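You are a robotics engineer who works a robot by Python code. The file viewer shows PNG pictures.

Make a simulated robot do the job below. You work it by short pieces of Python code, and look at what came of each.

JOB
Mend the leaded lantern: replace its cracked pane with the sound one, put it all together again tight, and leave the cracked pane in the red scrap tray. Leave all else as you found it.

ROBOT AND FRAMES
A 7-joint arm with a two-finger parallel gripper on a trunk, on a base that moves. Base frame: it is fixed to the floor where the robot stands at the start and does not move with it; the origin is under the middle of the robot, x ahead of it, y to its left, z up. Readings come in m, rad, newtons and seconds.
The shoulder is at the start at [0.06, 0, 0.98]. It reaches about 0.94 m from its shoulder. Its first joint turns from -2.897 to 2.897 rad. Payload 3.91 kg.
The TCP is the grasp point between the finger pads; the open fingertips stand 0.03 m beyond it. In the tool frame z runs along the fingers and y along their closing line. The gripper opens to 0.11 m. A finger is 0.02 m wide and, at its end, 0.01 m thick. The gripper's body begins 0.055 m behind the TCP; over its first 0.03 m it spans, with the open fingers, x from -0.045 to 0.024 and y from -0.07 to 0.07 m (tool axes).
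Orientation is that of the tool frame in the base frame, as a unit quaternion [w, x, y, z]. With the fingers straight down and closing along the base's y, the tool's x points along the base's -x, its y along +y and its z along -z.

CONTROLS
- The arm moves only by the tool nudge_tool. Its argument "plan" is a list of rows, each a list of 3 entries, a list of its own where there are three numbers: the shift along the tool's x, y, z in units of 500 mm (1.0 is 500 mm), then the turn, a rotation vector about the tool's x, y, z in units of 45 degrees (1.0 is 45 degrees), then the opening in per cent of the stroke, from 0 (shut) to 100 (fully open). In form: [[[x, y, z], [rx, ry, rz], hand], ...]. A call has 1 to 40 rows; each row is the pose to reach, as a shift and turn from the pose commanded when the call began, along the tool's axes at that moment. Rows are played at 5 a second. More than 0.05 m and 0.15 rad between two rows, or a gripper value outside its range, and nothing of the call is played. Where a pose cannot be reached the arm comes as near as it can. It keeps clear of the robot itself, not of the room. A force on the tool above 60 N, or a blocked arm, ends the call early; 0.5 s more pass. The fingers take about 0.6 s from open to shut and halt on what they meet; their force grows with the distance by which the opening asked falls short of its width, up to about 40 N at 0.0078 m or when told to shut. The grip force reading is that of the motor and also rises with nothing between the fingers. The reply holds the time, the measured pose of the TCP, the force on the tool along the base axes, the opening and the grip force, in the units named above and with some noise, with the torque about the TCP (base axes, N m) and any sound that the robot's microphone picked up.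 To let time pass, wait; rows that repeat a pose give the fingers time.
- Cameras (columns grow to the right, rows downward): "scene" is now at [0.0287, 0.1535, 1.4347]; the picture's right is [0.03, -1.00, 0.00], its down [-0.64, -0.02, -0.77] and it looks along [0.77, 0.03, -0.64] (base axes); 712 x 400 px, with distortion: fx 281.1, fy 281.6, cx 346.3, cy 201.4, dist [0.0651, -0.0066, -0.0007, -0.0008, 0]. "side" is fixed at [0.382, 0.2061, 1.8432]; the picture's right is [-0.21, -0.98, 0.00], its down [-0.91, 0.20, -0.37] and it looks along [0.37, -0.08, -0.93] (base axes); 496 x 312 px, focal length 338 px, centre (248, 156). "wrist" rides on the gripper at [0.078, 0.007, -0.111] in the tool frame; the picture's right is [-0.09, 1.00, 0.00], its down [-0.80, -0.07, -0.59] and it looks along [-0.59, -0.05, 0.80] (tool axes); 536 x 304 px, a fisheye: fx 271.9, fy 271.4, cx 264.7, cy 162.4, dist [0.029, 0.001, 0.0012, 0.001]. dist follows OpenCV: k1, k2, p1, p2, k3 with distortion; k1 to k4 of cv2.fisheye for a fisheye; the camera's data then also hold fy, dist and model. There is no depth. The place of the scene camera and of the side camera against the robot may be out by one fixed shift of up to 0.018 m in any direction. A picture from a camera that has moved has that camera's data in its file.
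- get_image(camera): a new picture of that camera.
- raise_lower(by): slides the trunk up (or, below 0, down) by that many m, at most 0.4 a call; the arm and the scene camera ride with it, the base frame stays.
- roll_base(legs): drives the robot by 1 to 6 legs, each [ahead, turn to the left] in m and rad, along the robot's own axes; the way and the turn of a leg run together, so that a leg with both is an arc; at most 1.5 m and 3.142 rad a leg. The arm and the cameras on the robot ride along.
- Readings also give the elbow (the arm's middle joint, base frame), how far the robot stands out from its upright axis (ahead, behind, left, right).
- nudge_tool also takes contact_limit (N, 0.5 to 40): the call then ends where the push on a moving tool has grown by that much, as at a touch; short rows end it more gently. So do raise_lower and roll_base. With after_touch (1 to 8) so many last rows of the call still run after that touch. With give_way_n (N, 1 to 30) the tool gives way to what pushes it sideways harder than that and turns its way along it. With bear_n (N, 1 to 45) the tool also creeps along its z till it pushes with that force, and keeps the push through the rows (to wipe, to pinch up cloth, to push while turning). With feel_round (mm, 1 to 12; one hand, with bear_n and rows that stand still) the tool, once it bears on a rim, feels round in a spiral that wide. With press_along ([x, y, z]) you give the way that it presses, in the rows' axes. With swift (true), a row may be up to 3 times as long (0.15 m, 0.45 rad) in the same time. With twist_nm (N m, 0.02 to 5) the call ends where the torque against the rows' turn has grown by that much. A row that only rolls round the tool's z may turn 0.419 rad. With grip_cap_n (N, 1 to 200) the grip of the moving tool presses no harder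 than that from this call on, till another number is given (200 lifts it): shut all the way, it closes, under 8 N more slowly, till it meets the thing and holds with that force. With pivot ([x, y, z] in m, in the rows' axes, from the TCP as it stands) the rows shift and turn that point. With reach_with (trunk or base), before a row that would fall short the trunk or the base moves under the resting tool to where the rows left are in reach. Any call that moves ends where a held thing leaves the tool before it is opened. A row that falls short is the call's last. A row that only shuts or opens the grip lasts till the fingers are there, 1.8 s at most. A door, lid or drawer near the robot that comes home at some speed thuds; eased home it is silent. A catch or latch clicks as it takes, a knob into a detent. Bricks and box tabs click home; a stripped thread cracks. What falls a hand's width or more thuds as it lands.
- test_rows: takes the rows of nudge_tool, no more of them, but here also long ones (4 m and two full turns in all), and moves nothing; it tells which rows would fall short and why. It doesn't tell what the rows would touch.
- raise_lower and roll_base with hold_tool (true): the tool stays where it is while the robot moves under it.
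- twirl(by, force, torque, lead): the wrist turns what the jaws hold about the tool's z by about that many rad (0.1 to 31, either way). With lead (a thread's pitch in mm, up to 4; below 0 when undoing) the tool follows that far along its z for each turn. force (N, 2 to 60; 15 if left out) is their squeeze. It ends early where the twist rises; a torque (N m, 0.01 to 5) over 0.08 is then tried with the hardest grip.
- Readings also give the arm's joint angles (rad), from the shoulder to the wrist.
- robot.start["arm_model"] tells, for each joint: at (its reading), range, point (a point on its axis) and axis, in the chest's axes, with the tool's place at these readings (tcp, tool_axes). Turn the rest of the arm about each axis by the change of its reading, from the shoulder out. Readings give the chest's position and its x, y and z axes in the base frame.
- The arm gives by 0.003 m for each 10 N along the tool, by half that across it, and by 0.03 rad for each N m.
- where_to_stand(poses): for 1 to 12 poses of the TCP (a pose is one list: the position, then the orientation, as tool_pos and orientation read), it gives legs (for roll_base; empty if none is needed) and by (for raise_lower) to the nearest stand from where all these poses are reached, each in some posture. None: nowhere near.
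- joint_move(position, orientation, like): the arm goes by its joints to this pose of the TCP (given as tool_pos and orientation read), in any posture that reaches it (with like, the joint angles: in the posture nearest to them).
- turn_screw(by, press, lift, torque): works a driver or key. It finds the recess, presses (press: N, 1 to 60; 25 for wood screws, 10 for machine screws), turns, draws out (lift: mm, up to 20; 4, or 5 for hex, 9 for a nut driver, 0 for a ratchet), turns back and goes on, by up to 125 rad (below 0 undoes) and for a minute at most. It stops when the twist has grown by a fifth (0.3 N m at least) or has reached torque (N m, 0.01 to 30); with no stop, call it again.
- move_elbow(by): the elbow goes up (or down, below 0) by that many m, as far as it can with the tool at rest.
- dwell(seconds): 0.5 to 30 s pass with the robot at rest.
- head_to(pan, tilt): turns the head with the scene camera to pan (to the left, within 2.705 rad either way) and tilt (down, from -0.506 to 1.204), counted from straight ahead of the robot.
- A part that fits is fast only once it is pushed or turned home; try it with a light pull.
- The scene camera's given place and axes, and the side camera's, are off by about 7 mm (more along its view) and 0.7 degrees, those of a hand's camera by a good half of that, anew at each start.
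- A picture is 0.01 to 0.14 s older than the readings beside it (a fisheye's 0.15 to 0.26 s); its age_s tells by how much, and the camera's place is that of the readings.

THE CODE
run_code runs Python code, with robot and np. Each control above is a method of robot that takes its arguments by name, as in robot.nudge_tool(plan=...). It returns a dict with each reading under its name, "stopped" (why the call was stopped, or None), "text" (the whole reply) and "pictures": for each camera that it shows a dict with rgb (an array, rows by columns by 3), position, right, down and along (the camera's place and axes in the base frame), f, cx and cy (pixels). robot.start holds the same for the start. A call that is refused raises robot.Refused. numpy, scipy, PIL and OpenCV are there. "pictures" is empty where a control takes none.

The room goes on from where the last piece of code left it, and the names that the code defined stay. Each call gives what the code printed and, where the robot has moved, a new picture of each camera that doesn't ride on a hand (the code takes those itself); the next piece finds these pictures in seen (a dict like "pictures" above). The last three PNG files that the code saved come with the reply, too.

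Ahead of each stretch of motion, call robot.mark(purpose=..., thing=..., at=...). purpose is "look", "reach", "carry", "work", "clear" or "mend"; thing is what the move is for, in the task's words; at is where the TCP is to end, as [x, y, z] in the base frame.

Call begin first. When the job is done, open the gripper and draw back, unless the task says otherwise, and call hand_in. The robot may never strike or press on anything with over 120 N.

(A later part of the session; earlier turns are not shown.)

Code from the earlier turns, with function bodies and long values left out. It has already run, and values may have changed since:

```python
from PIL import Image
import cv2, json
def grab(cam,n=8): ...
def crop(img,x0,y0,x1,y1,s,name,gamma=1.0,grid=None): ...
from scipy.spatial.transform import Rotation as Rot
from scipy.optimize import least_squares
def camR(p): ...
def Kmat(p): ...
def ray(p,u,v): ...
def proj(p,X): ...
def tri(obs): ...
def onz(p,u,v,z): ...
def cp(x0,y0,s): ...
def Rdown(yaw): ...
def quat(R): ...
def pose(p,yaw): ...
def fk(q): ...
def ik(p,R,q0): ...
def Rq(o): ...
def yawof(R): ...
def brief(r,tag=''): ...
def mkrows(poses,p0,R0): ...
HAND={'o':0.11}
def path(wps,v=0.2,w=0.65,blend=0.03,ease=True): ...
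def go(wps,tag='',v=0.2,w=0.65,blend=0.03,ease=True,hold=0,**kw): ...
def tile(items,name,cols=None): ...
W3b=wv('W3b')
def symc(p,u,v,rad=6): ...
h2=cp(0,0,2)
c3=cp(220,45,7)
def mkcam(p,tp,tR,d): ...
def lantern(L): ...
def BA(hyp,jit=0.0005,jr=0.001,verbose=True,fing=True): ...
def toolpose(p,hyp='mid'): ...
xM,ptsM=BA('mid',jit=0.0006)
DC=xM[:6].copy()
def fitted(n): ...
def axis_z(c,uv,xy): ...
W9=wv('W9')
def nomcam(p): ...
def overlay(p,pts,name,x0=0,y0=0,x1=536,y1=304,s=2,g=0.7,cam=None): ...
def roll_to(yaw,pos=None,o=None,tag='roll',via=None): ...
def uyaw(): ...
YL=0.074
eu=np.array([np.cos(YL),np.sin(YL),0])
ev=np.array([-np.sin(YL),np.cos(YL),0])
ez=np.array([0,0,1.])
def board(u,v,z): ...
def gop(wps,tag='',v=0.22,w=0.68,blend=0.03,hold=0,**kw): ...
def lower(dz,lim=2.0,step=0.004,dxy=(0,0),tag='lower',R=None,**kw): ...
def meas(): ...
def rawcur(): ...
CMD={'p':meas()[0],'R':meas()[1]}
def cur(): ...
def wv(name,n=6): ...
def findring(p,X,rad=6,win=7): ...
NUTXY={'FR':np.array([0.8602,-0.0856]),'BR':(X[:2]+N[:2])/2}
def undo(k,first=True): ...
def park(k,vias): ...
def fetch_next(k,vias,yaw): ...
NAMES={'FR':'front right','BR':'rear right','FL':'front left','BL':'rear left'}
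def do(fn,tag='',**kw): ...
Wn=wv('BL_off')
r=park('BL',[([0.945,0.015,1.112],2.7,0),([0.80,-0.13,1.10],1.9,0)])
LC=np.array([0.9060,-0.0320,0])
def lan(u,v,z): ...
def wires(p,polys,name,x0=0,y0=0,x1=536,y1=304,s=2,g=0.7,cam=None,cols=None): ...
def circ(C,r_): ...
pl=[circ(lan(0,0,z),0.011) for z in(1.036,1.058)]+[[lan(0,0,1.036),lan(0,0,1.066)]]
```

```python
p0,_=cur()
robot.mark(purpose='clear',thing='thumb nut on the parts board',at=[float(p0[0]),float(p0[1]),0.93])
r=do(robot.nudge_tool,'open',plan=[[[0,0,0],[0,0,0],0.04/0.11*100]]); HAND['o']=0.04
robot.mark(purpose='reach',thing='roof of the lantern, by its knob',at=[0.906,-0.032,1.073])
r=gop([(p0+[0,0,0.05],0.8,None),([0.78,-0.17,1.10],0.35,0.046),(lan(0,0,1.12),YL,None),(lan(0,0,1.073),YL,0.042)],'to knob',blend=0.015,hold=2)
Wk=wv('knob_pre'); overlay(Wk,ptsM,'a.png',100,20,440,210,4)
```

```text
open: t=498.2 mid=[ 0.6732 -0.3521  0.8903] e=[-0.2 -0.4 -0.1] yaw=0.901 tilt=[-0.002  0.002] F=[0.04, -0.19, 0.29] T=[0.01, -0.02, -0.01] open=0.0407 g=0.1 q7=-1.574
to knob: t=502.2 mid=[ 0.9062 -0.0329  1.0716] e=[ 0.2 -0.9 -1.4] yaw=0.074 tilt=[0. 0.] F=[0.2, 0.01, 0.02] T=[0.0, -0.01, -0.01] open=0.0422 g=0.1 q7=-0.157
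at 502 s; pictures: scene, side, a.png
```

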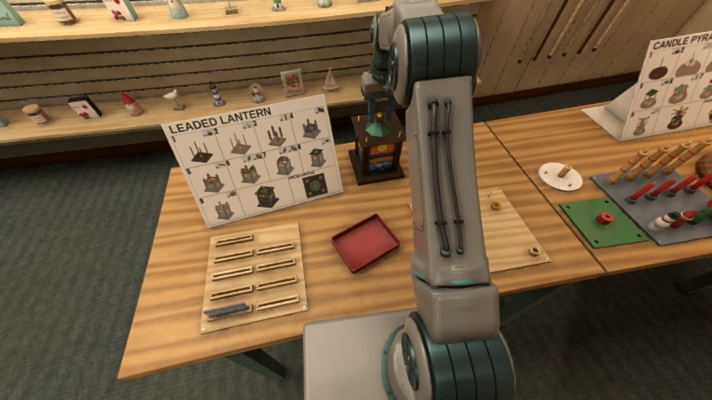

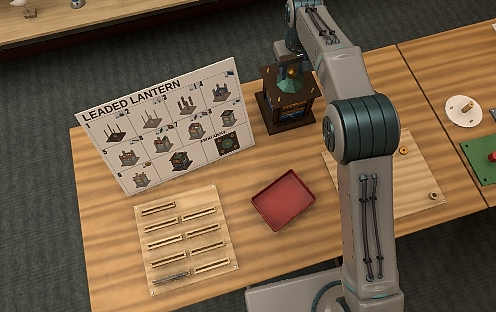

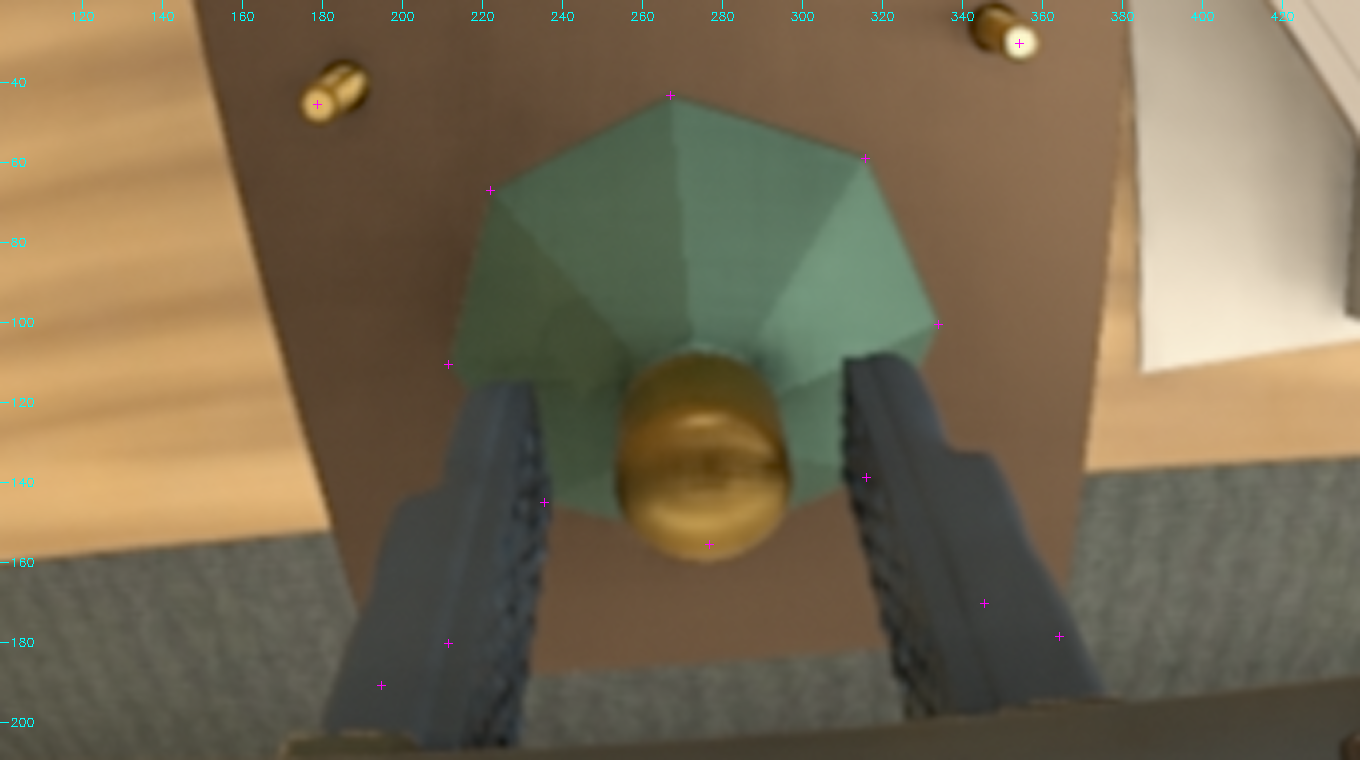

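```python
r=do(robot.nudge_tool,'grip knob',plan=[[[0,0.0005/0.5,0],[0,0,0],0]]*3,grip_cap_n=40); HAND['o']=0
Wk1=wv('knob_grip'); ROOF_ON=meas(); ROOF_CMD=cur()
robot.mark(purpose='carry',thing='roof of the lantern to the parts board',at=[0.566,-0.264,0.93])
p0,R0=cur()
r=go([(p0+[0,0,0.022],R0,0)],'lift roof',v=0.02,hold=2)
Wk2=wv('roof_lifted')
overlay(Wk1,ptsM,'a.png',130,0,410,200,5)
overlay(Wk2,ptsM,'b.png',130,0,410,200,5)
```

```text
grip knob: t=503.9 mid=[ 0.9068 -0.0326  1.073 ] e=[ 0.8 -0.8  0.5] yaw=0.074 tilt=[-0.002  0.002] F=[-0.02, -0.1, 0.11] T=[0.01, 0.0, 0.04] open=0.0231 g=39.9 q7=-0.157
lift roof: t=506.0 mid=[ 0.9051 -0.0309  1.0969] e=[-1.2  1.2  2.2] yaw=0.074 tilt=[-0.     0.002] F=[0.25, -0.69, -3.03] T=[-0.01, -0.01, 0.03] open=0.0231 g=40.5 q7=-0.154
at 506 s; pictures: scene, side, a.png, b.png
```

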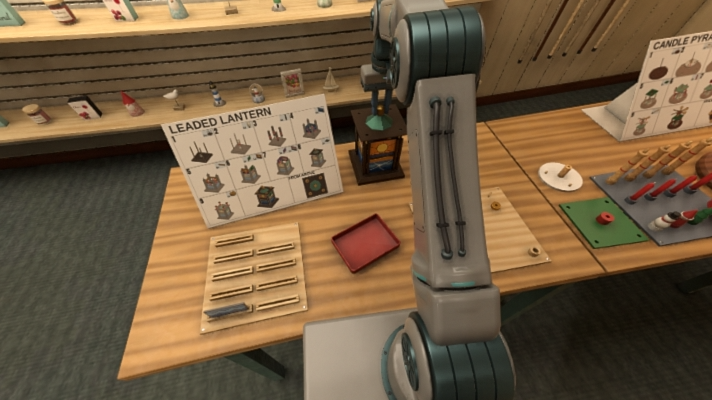

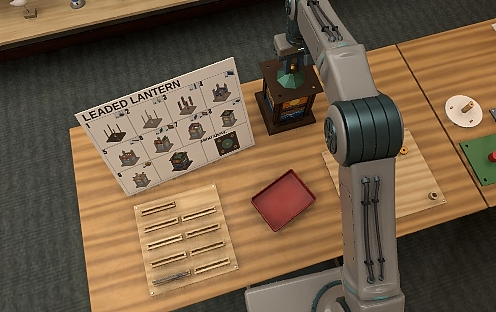

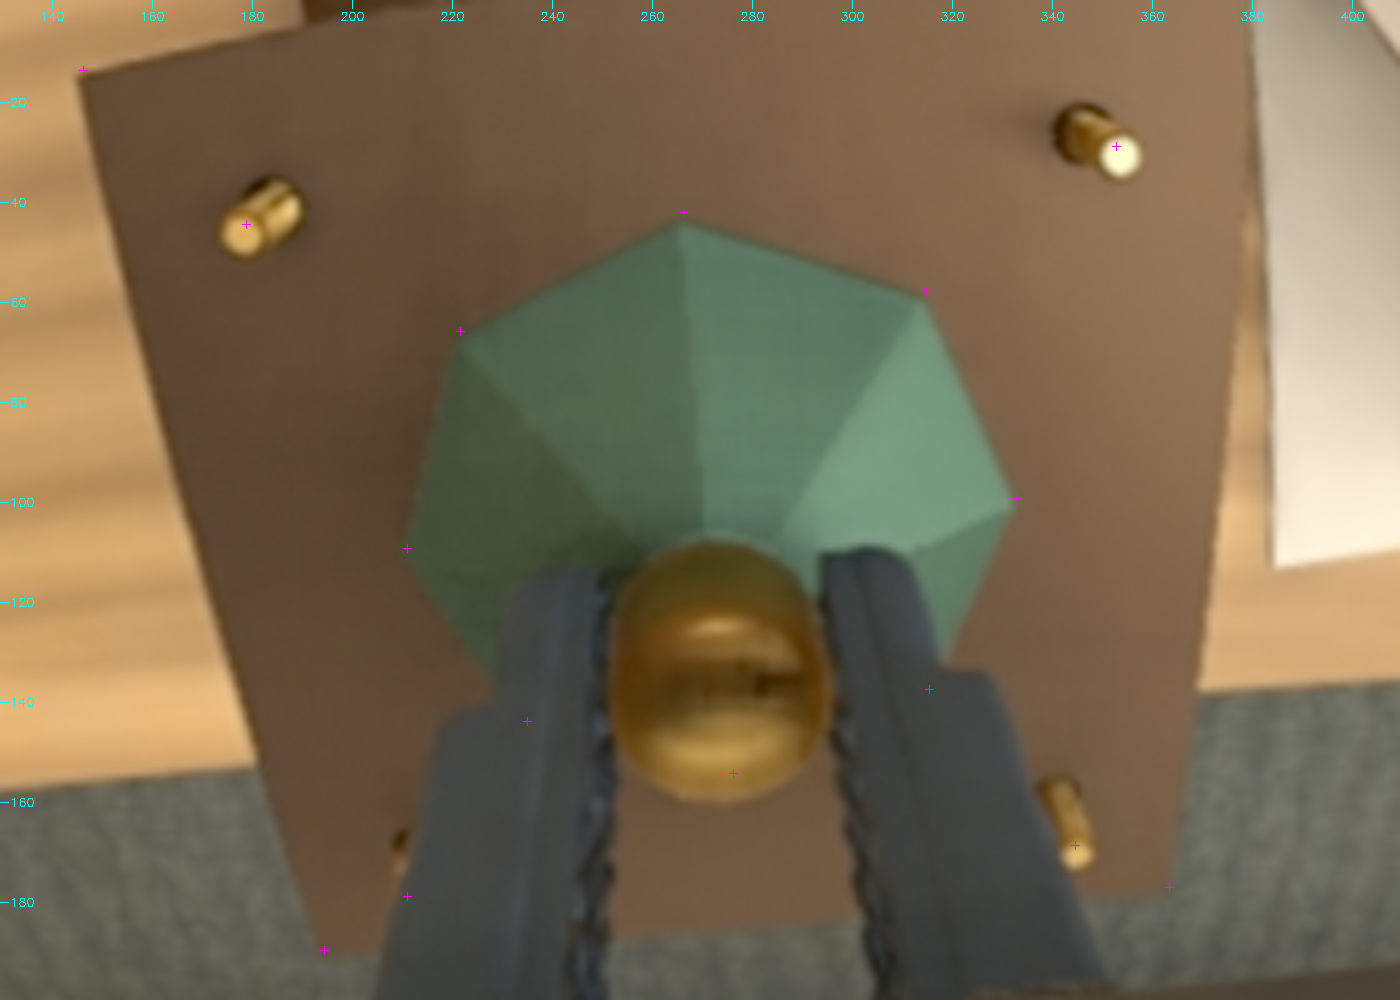

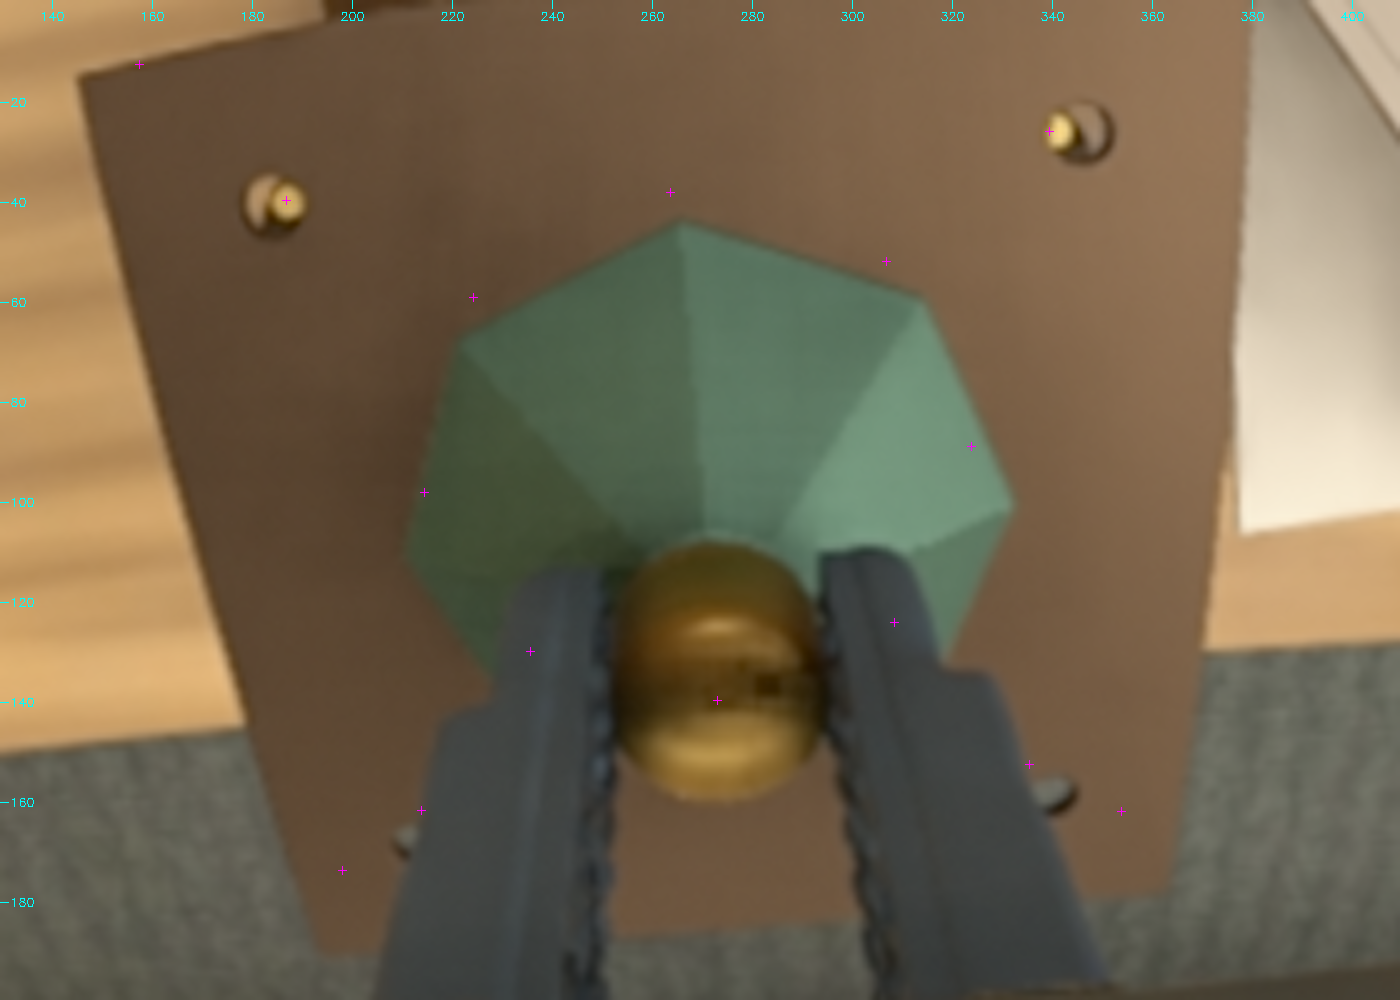

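```python
p0,_=cur(); tgt=board(-0.167,-0.14,0.938)
r=gop([(p0+[0,0,0.02],None,0),([0.72,-0.18,1.10],None,0),(tgt+[0,0,0.045],None,0),(tgt,YL,0)],'carry roof',v=0.2,blend=0.02)
assert not r['stopped']
r=lower(0.03,lim=3.0,tag='set roof'); ROOF_REST=meas(); ROOF_REST_CMD=cur()
Wn=wv('roof_down'); overlay(Wn,ptsM,'a.png')
S3=grab('scene',8); D3=grab('side',8)
crop(S3['f32'],340,100,420,190,11,'b.png',0.7,10)
crop(D3['f32'],245,50,330,140,11,'c.png',0.7,10)
```

```text
carry roof: t=509.5 mid=[ 0.5606 -0.264   0.9414] e=[-3.6 -0.   3.4] yaw=0.074 tilt=[ 0.    -0.005] F=[0.0, 0.0, -3.2] T=[-0.01, 0.0, 0.01] open=0.0231 g=40.1 q7=-0.948
set roof: t=511.3 mid=[ 0.563  -0.2627  0.922 ] e=[-1.1  1.2  0. ] yaw=0.074 tilt=[ 0.    -0.003] F=[-0.7, 0.3, -1.5] T=[0.06, 0.06, -0.04] open=0.0231 g=40.0 q7=-0.953
    STOP: stopped in row 6: the force on the tool changed by as much as was asked; the commanded pose now lies on the row's line, as far along as the tool got
at 511 s; pictures: scene, side, a.png, b.png, c.png
```

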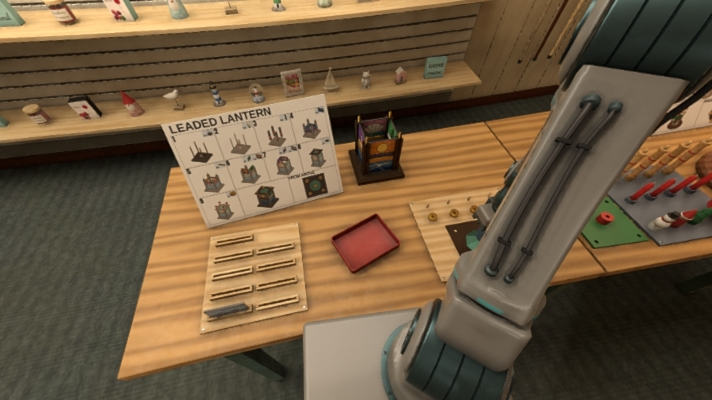

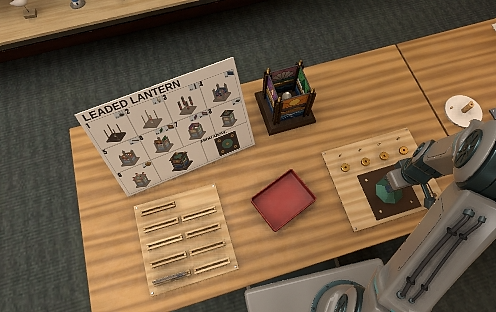

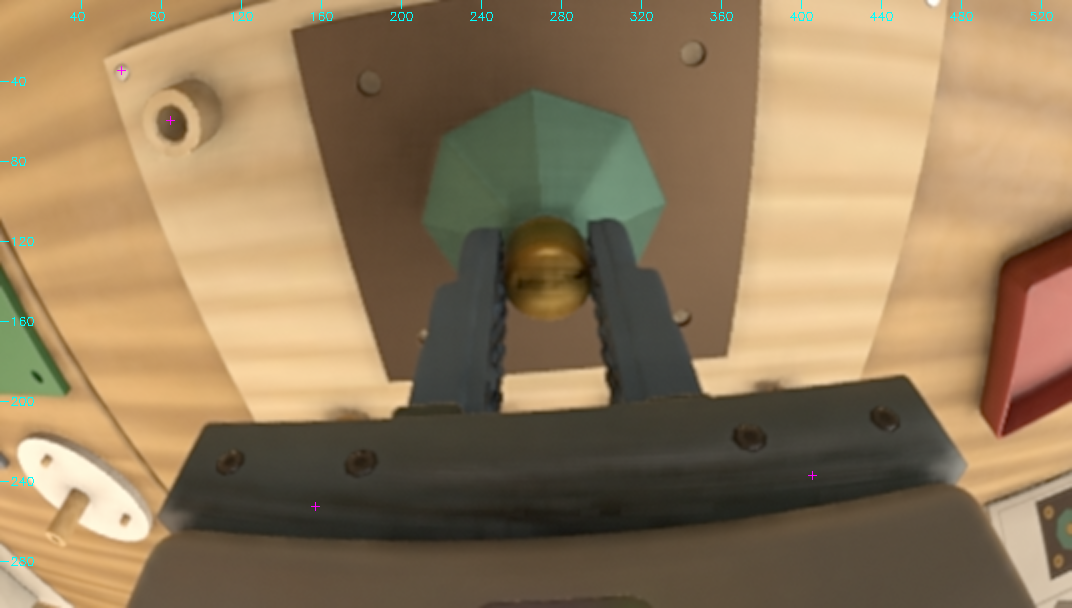

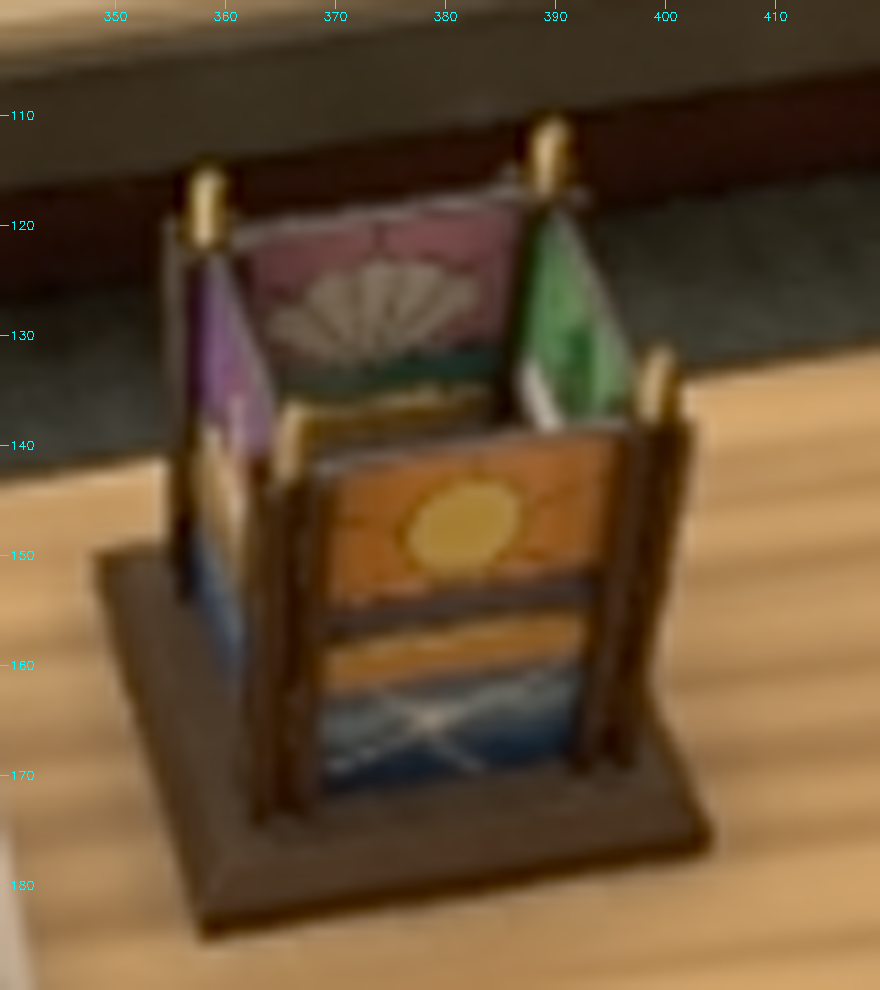

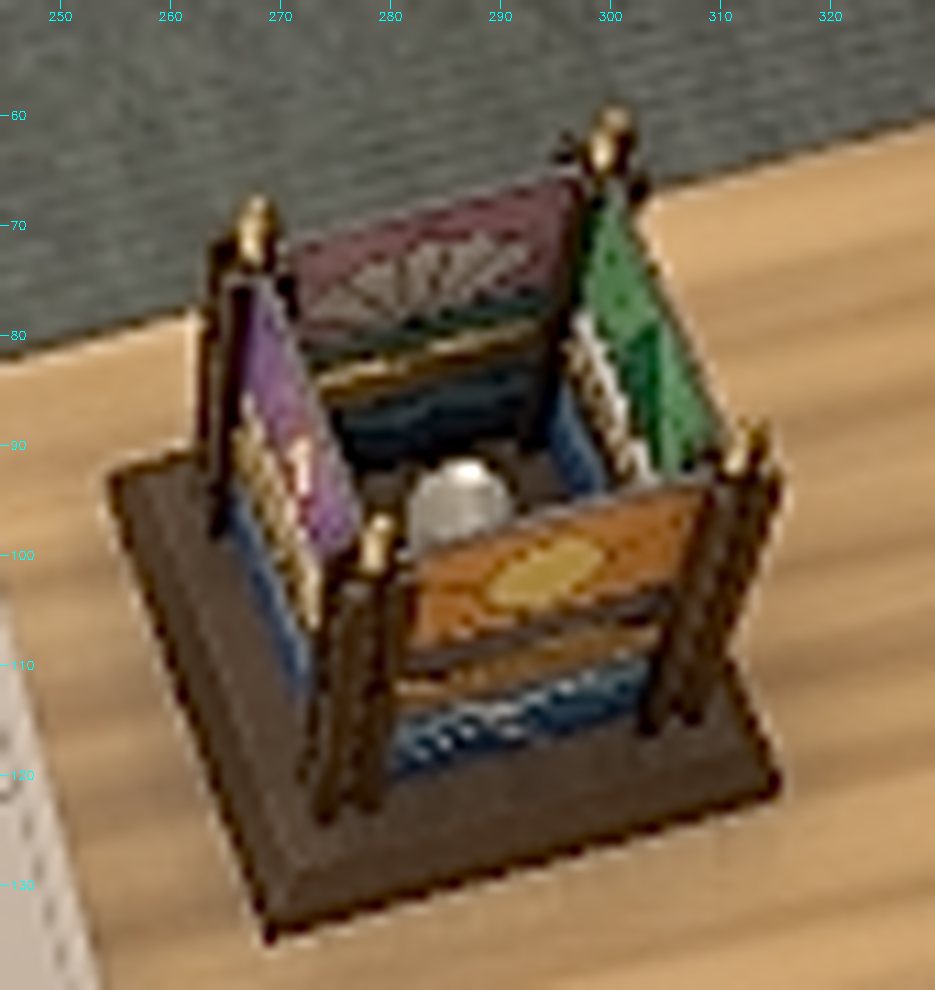

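```python
p0,R0=cur()
robot.mark(purpose='clear',thing='roof on the parts board',at=[float(p0[0]),float(p0[1]),0.97])
r=do(robot.nudge_tool,'open',plan=[[[0,0,0.0007/0.5],[0,0,0],0],[[0,0,0.0007/0.5],[0,0,0],0.042/0.11*100],[[0,0,0.0007/0.5],[0,0,0],0.042/0.11*100]]); HAND['o']=0.042
ROOF_REST2=meas(); wv('roof_released')
YP=YL+np.pi/2
robot.mark(purpose='reach',thing='upper front pane (sun)',at=[*map(float,lan(-0.05,0,1.02))])
r=gop([(p0+[0,0,0.05],0.2,None),([0.72,-0.13,1.085],1.1,0.035),(lan(-0.05,0,1.085),YP,0.03),(lan(-0.05,0,1.07),YP,0.03)],'over sun',blend=0.015,hold=2)
Wp=wv('sun_over'); overlay(Wp,ptsM,'a.png'); overlay(Wp,ptsM,'b.png',130,10,370,210,6,0.55)
```

```text
open: t=512.7 mid=[ 0.5625 -0.2635  0.9216] e=[-1.2  0.   0.3] yaw=0.073 tilt=[-0.001 -0.003] F=[-0.25, -0.2, -0.01] T=[-0.02, -0.02, 0.01] open=0.0422 g=0.1 q7=-0.955
over sun: t=516.2 mid=[ 0.8579 -0.0339  1.0696] e=[ 1.8  1.8 -0.4] yaw=1.647 tilt=[ 0.005 -0.006] F=[0.3, 0.05, -0.66] T=[0.0, 0.03, 0.02] open=0.0299 g=0.1 q7=-1.559
at 516 s; pictures: scene, side, a.png, b.png
```

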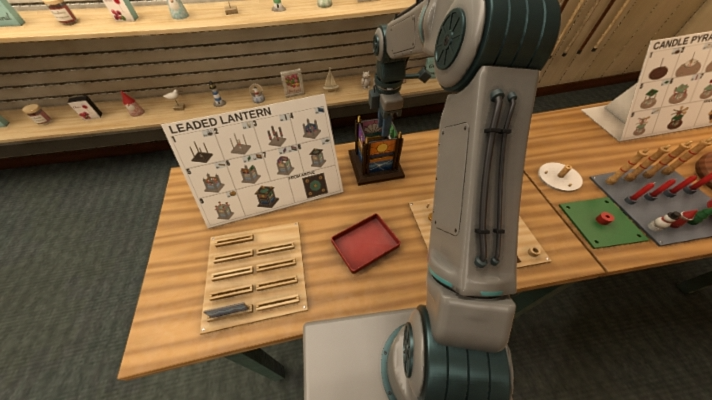

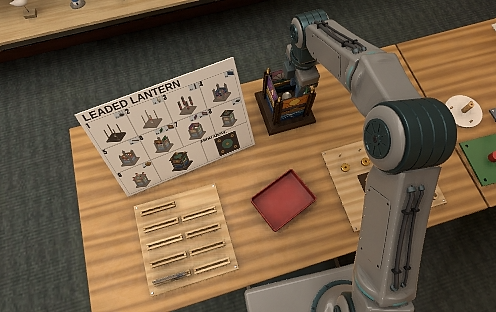

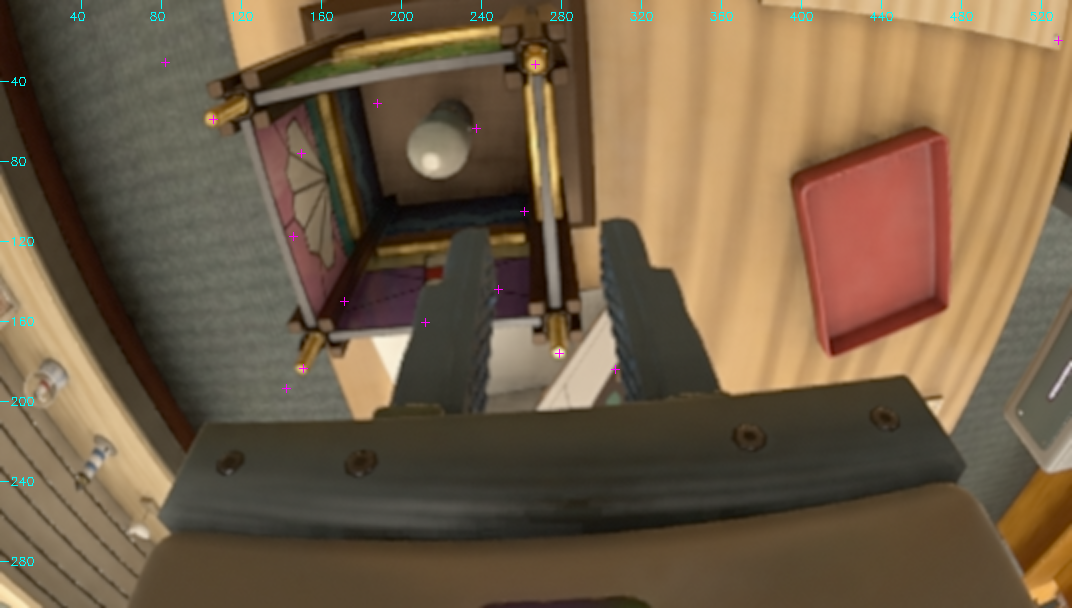

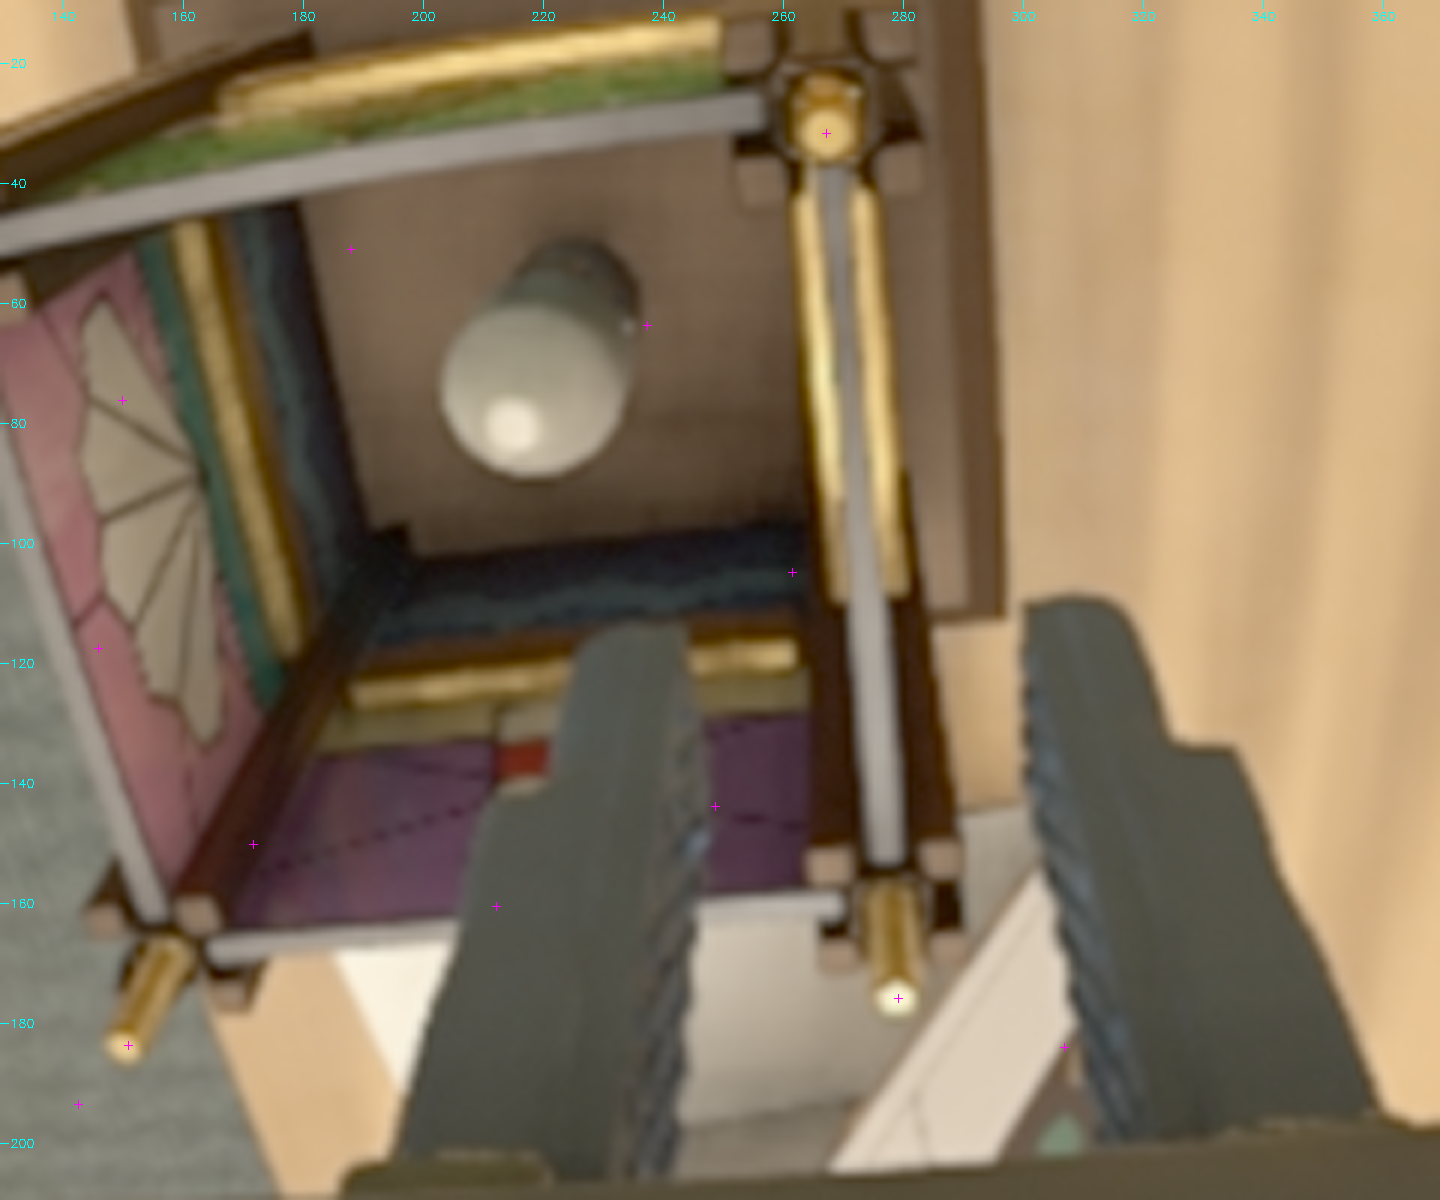

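```python
RODS={k:ptsM['nut'+k].copy() for k in NAMES}
def refine(p,obs,jit=0.0008,jr=0.0012):
    """obs: list of (X,(u,v)); returns camera, tool pos, tool R"""
    tp,tR=toolpose(p)
    def mk(j): return tp+j[:3],Rot.from_rotvec(j[3:]).as_matrix()@tR
    def f(j):
        c=mkcam(p,*mk(j),DC); return np.r_[j[:3]/jit,j[3:]/jr,((proj(c,[o[0] for o in obs])-np.array([o[1] for o in obs]))/0.35).ravel()]
    s=least_squares(f,np.zeros(6),x_scale=1e-3); a,b=mk(s.x); print('refine',(s.x*1000).round(2),'res',(s.fun[6:]*0.35).round(2)); return mkcam(p,a,b,DC),a,b
def tolan(X): d=np.array(X)-LC; return np.array([d@eu,d@ev,X[2]])
cc=cp(130,10,6)
cS,tpS,tRS=refine(Wp,[(RODS['FR'],cc(826,133)),(RODS['FL'],cc(896,998)),(RODS['BL'],cc(124,1047)),(RODS['BR'],h2(212,119))])
print('tool in lantern',tolan(tpS))
for n,uv,z in [('pane end R',(832,166),1.008),('pane end L',(885,864),1.008),('pane L side a',(865,850),1.008),('pane L side b',(905,850),1.008),('pane R side a',(815,180),1.008),('pane R side b',(850,180),1.008),
  ('ribFL in',(850,845),1.009),('ribFL in2',(808,845),1.009),('ribFL out',(920,843),1.009),('ribFL out2',(960,843),1.009),('ribFL inb',(850,882),1.009),
  ('ribFR in',(785,205),1.009),('ribFR in2',(740,205),1.009),('ribFR out',(880,192),1.009),('ribFR out2',(922,192),1.009),('ribFR b',(785,160),1.009),
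  ('right pane end',(765,108),1.008),('left pane end',(843,905),1.008),('left pane end2',(208,950),1.008)]:
    print(n,tolan(onz(cS,*cc(*uv),z))*1000)
def onplane(c,u,v,P0,nrm):
    o,d=ray(c,u,v); return o+d*((P0-o)@nrm)/(d@nrm)
# left came inner face / back came
for n,uv in [('left came top a',(352,684)),('left came top b',(795,643)),('left came top c',(795,668)),('left came low',(795,612)),('left floor',(795,520))]:
    print(n,[ (tolan(onplane(cS,*cc(*uv),lan(0,vv,0),ev))*1000).round(1) for vv in(0.044,0.048)])
c3b=fitted('W3b')[0]
for n,uv in [('floor',(520,275)),('came bot',(520,362)),('came top edge',(520,381)),('came top rear',(520,402)),('came endR',(330,410)),('came endL',(738,372))]:
    print(n,[ (tolan(onplane(c3b,*c3(*uv),lan(uu,0,0),eu))*1000).round(1) for uu in(-0.056,-0.052)])
crop(Wp['f32'],245,5,295,65,16,'a.png',0.5,10)
crop(Wp['f32'],250,95,300,185,12,'b.png',0.5,10)
```

```text
refine [-0.14  0.06 -0.25 -0.1   0.19  0.42] res [-0.16 -0.03  0.1   0.13  0.26 -0.14 -0.08  0.01]
tool in lantern [-0.0483  0.0017  1.0694]
pane end R [ -49.787   -43.6785 1008.    ]
pane end L [ -49.2219   42.3266 1008.    ]
pane L side a [ -46.87     40.0063 1008.    ]
pane L side b [ -51.8468   40.4341 1008.    ]
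pane R side a [ -47.941   -42.3578 1008.    ]
pane R side b [ -51.4824  -42.0541 1008.    ]
ribFL in [ -45.0974   38.4438 1009.    ]
ribFL in2 [ -39.9208   37.9935 1009.    ]
ribFL out [ -53.7539   38.8896 1009.    ]
ribFL out2 [ -58.7042   39.309  1009.    ]
ribFL inb [ -44.6725   43.9995 1009.    ]
ribFR in [ -44.6916  -40.1867 1009.    ]
ribFR in2 [ -40.141   -40.6295 1009.    ]
ribFR out [ -54.4047  -40.7307 1009.    ]
ribFR out2 [ -58.6522  -40.4147 1009.    ]
ribFR b [ -45.1415  -44.8949 1009.    ]
right pane end [ -43.6293  -50.3322 1008.    ]
left pane end [ -43.4732   48.174  1008.    ]
left pane end2 [  43.1541   48.1056 1008.    ]
left came top a [array([ 38. ,  44. , 939.5]), array([ 41.1,  48. , 931.3])]
left came top b [array([-36.9,  44. , 939.7]), array([-36.4,  48. , 931.5])]
left came top c [array([-37. ,  44. , 948.7]), array([-36.5,  48. , 940.8])]
left came low [array([-36.7,  44. , 927.8]), array([-36.2,  48. , 919.2])]
left floor [array([-36.2,  44. , 886.1]), array([-35.7,  48. , 876. ])]
floor [array([-56. ,   2.4, 885.5]), array([-52. ,   3.3, 874.5])]
came bot [array([-56. ,  -1.9, 932.4]), array([-52. ,  -1.2, 922.8])]
came top edge [array([-56. ,  -2.7, 941.3]), array([-52.,  -2., 932.])]
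came top rear [array([-56. ,  -3.6, 950.7]), array([-52. ,  -2.9, 941.6])]
came endR [array([-56. , -37.1, 948.2]), array([-52. , -37.4, 939.1])]
came endL [array([-56. ,  36.9, 942.9]), array([-52. ,  38.7, 933.6])]
at 516 s; pictures: a.png, b.png
```

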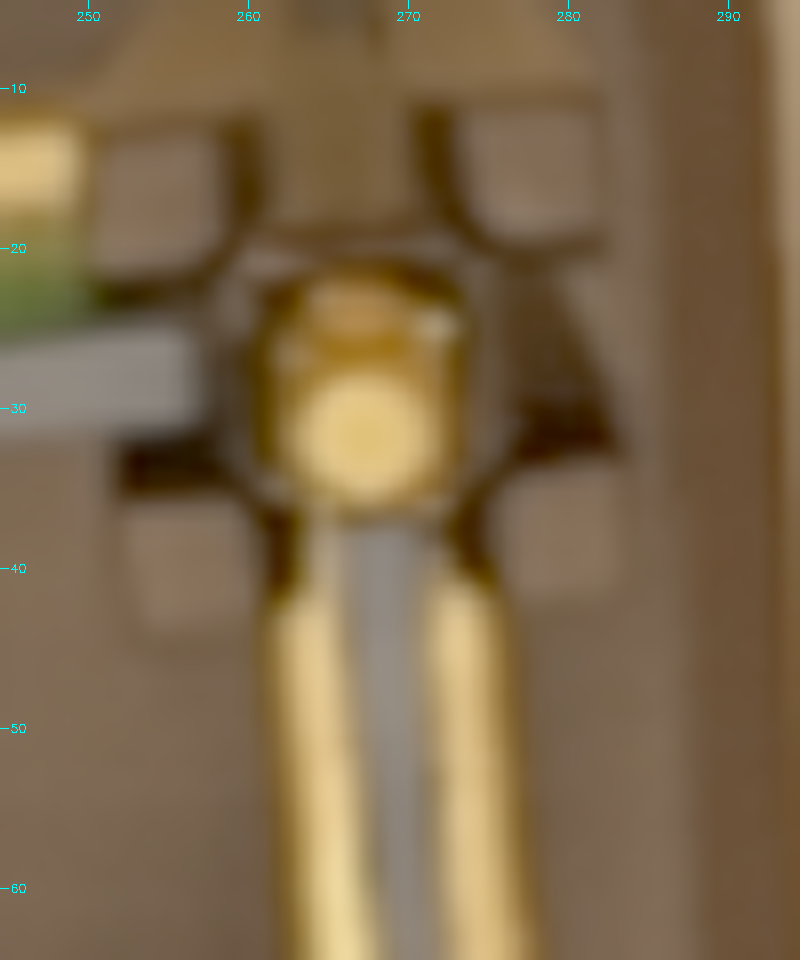

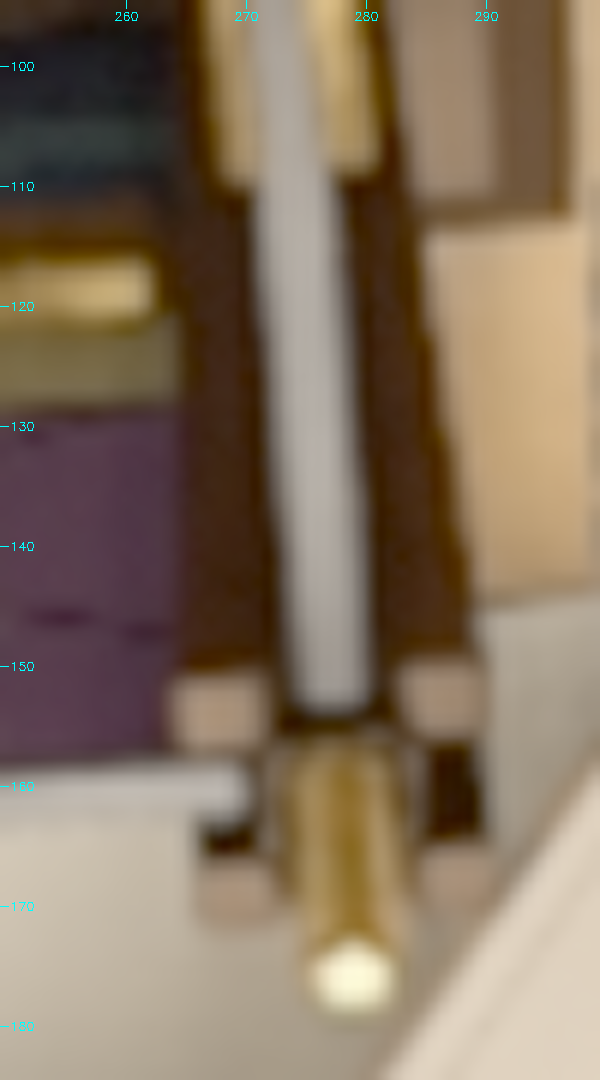

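```python
CMD['p']=0.5*(CMD['p']+tpS); CMD['R']=Rot.from_matrix(np.array([CMD['R'],tRS])).mean().as_matrix()
r=gop([(lan(-0.0495,-0.0003,1.021),YP,0.02)],'round sun',v=0.06,hold=2)
Wp2=wv('sun_pre'); overlay(Wp2,RODS,'b.png',130,0,370,210,6,0.55)
```

```text
round sun: t=518.3 mid=[ 0.8552 -0.0365  1.021 ] e=[-1.5 -0.5 -0. ] yaw=1.646 tilt=[-0.004  0.004] F=[-0.07, -0.05, -0.29] T=[0.01, -0.02, 0.0] open=0.0211 g=0.0 q7=-1.555
at 518 s; pictures: scene, side, b.png
```

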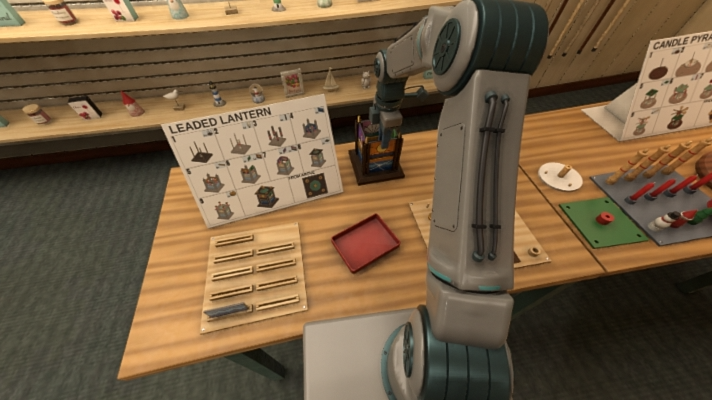

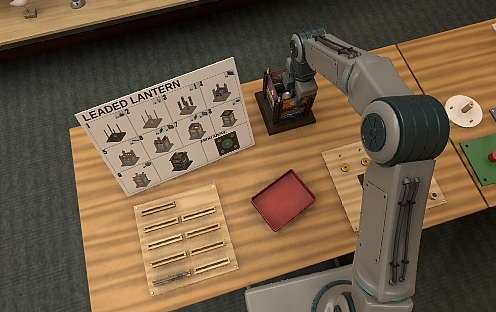

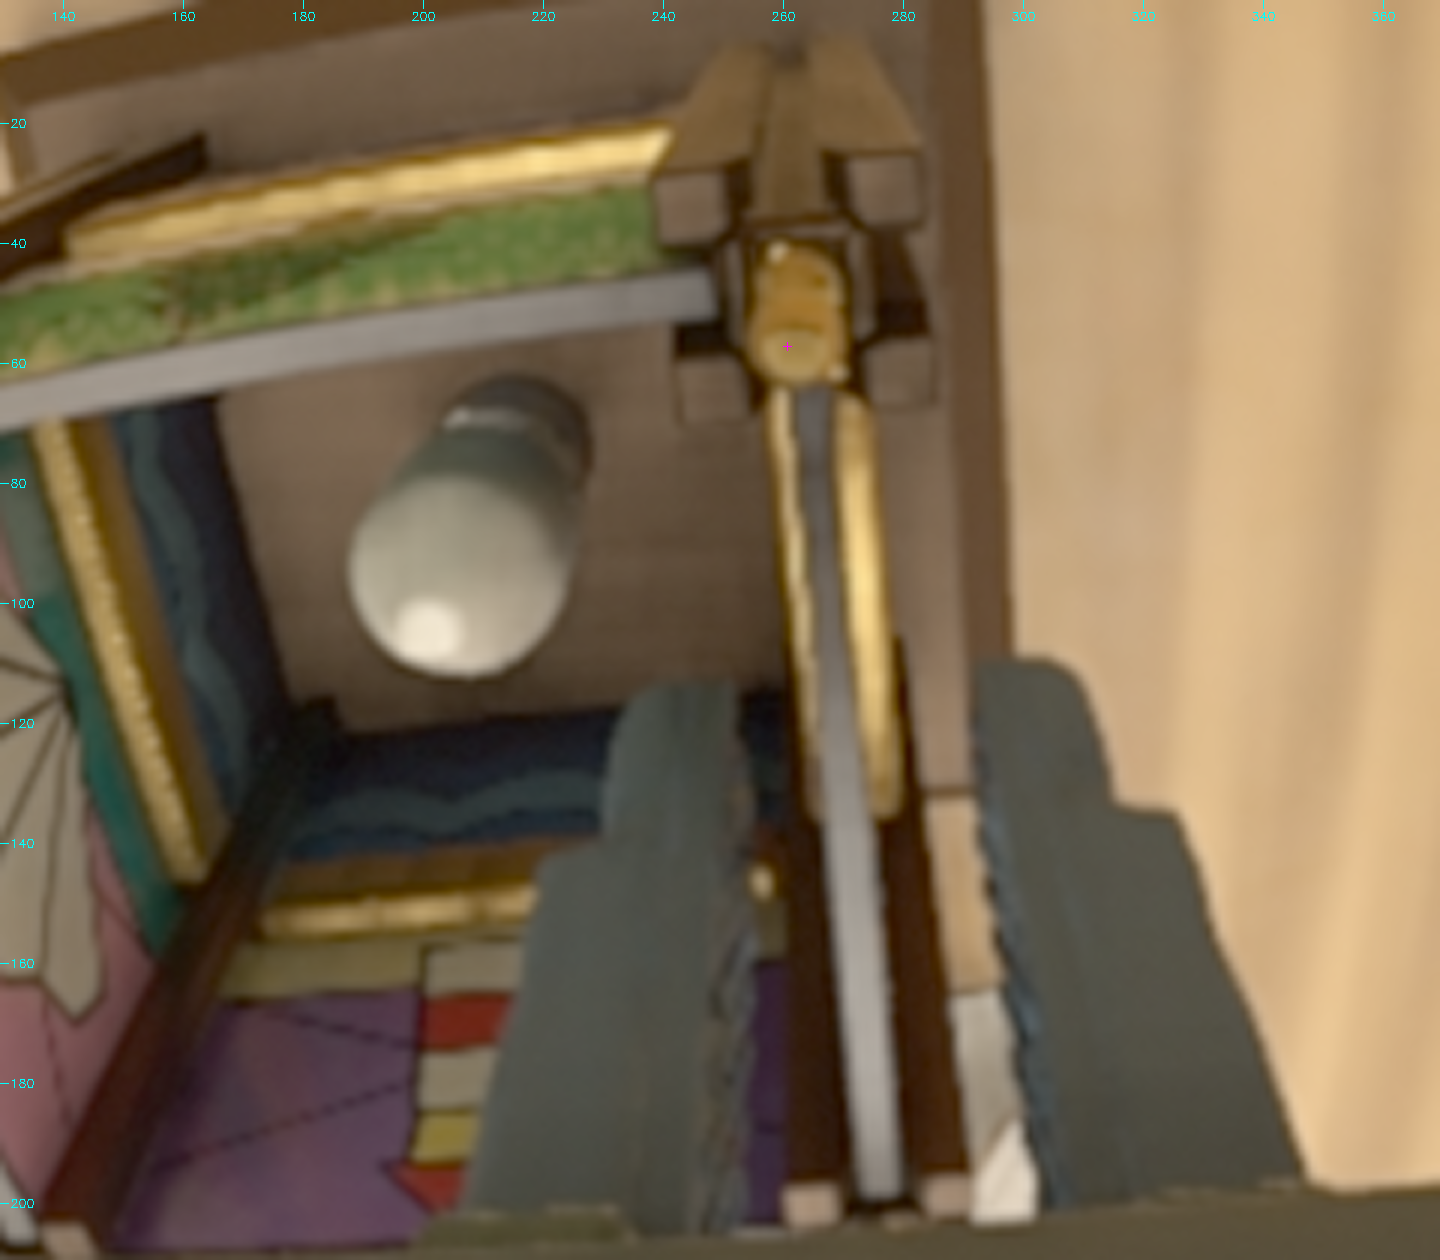

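```python
r=do(robot.nudge_tool,'pinch sun',plan=[[[0,-0.0007/0.5,0],[0,0,0],0.012/0.11*100]]+[[[0,-0.0007/0.5,0],[0,0,0],0]]*3,grip_cap_n=18); HAND['o']=0
Wp3=wv('sun_grip'); SUN_IN=meas(); SUN_CMD=cur()
robot.mark(purpose='carry',thing='upper front pane (sun) to the rack',at=[0.62,0.29,0.94])
p0,R0=cur()
r=go([(p0+[0,0,0.085],R0,0)],'lift sun',v=0.045,hold=2)
Wp4=wv('sun_lifted')
overlay(Wp3,RODS,'a.png',200,0,340,210,6,0.55)
overlay(Wp4,RODS,'b.png',130,0,370,210,6,0.55)
```

```text
pinch sun: t=519.8 mid=[ 0.8552 -0.0369  1.0214] e=[-1.6 -0.8  0.4] yaw=1.647 tilt=[-0.004  0.003] F=[0.28, -0.25, 0.28] T=[0.0, -0.01, -0.02] open=0.0033 g=16.4 q7=-1.555
lift sun: t=522.7 mid=[ 0.8567 -0.0372  1.1062] e=[ 0.5 -0.8  0.1] yaw=1.647 tilt=[-0.004  0.004] F=[-0.09, -0.37, -0.46] T=[0.01, 0.01, 0.02] open=0.0033 g=16.5 q7=-1.58
at 523 s; pictures: scene, side, a.png, b.png
```

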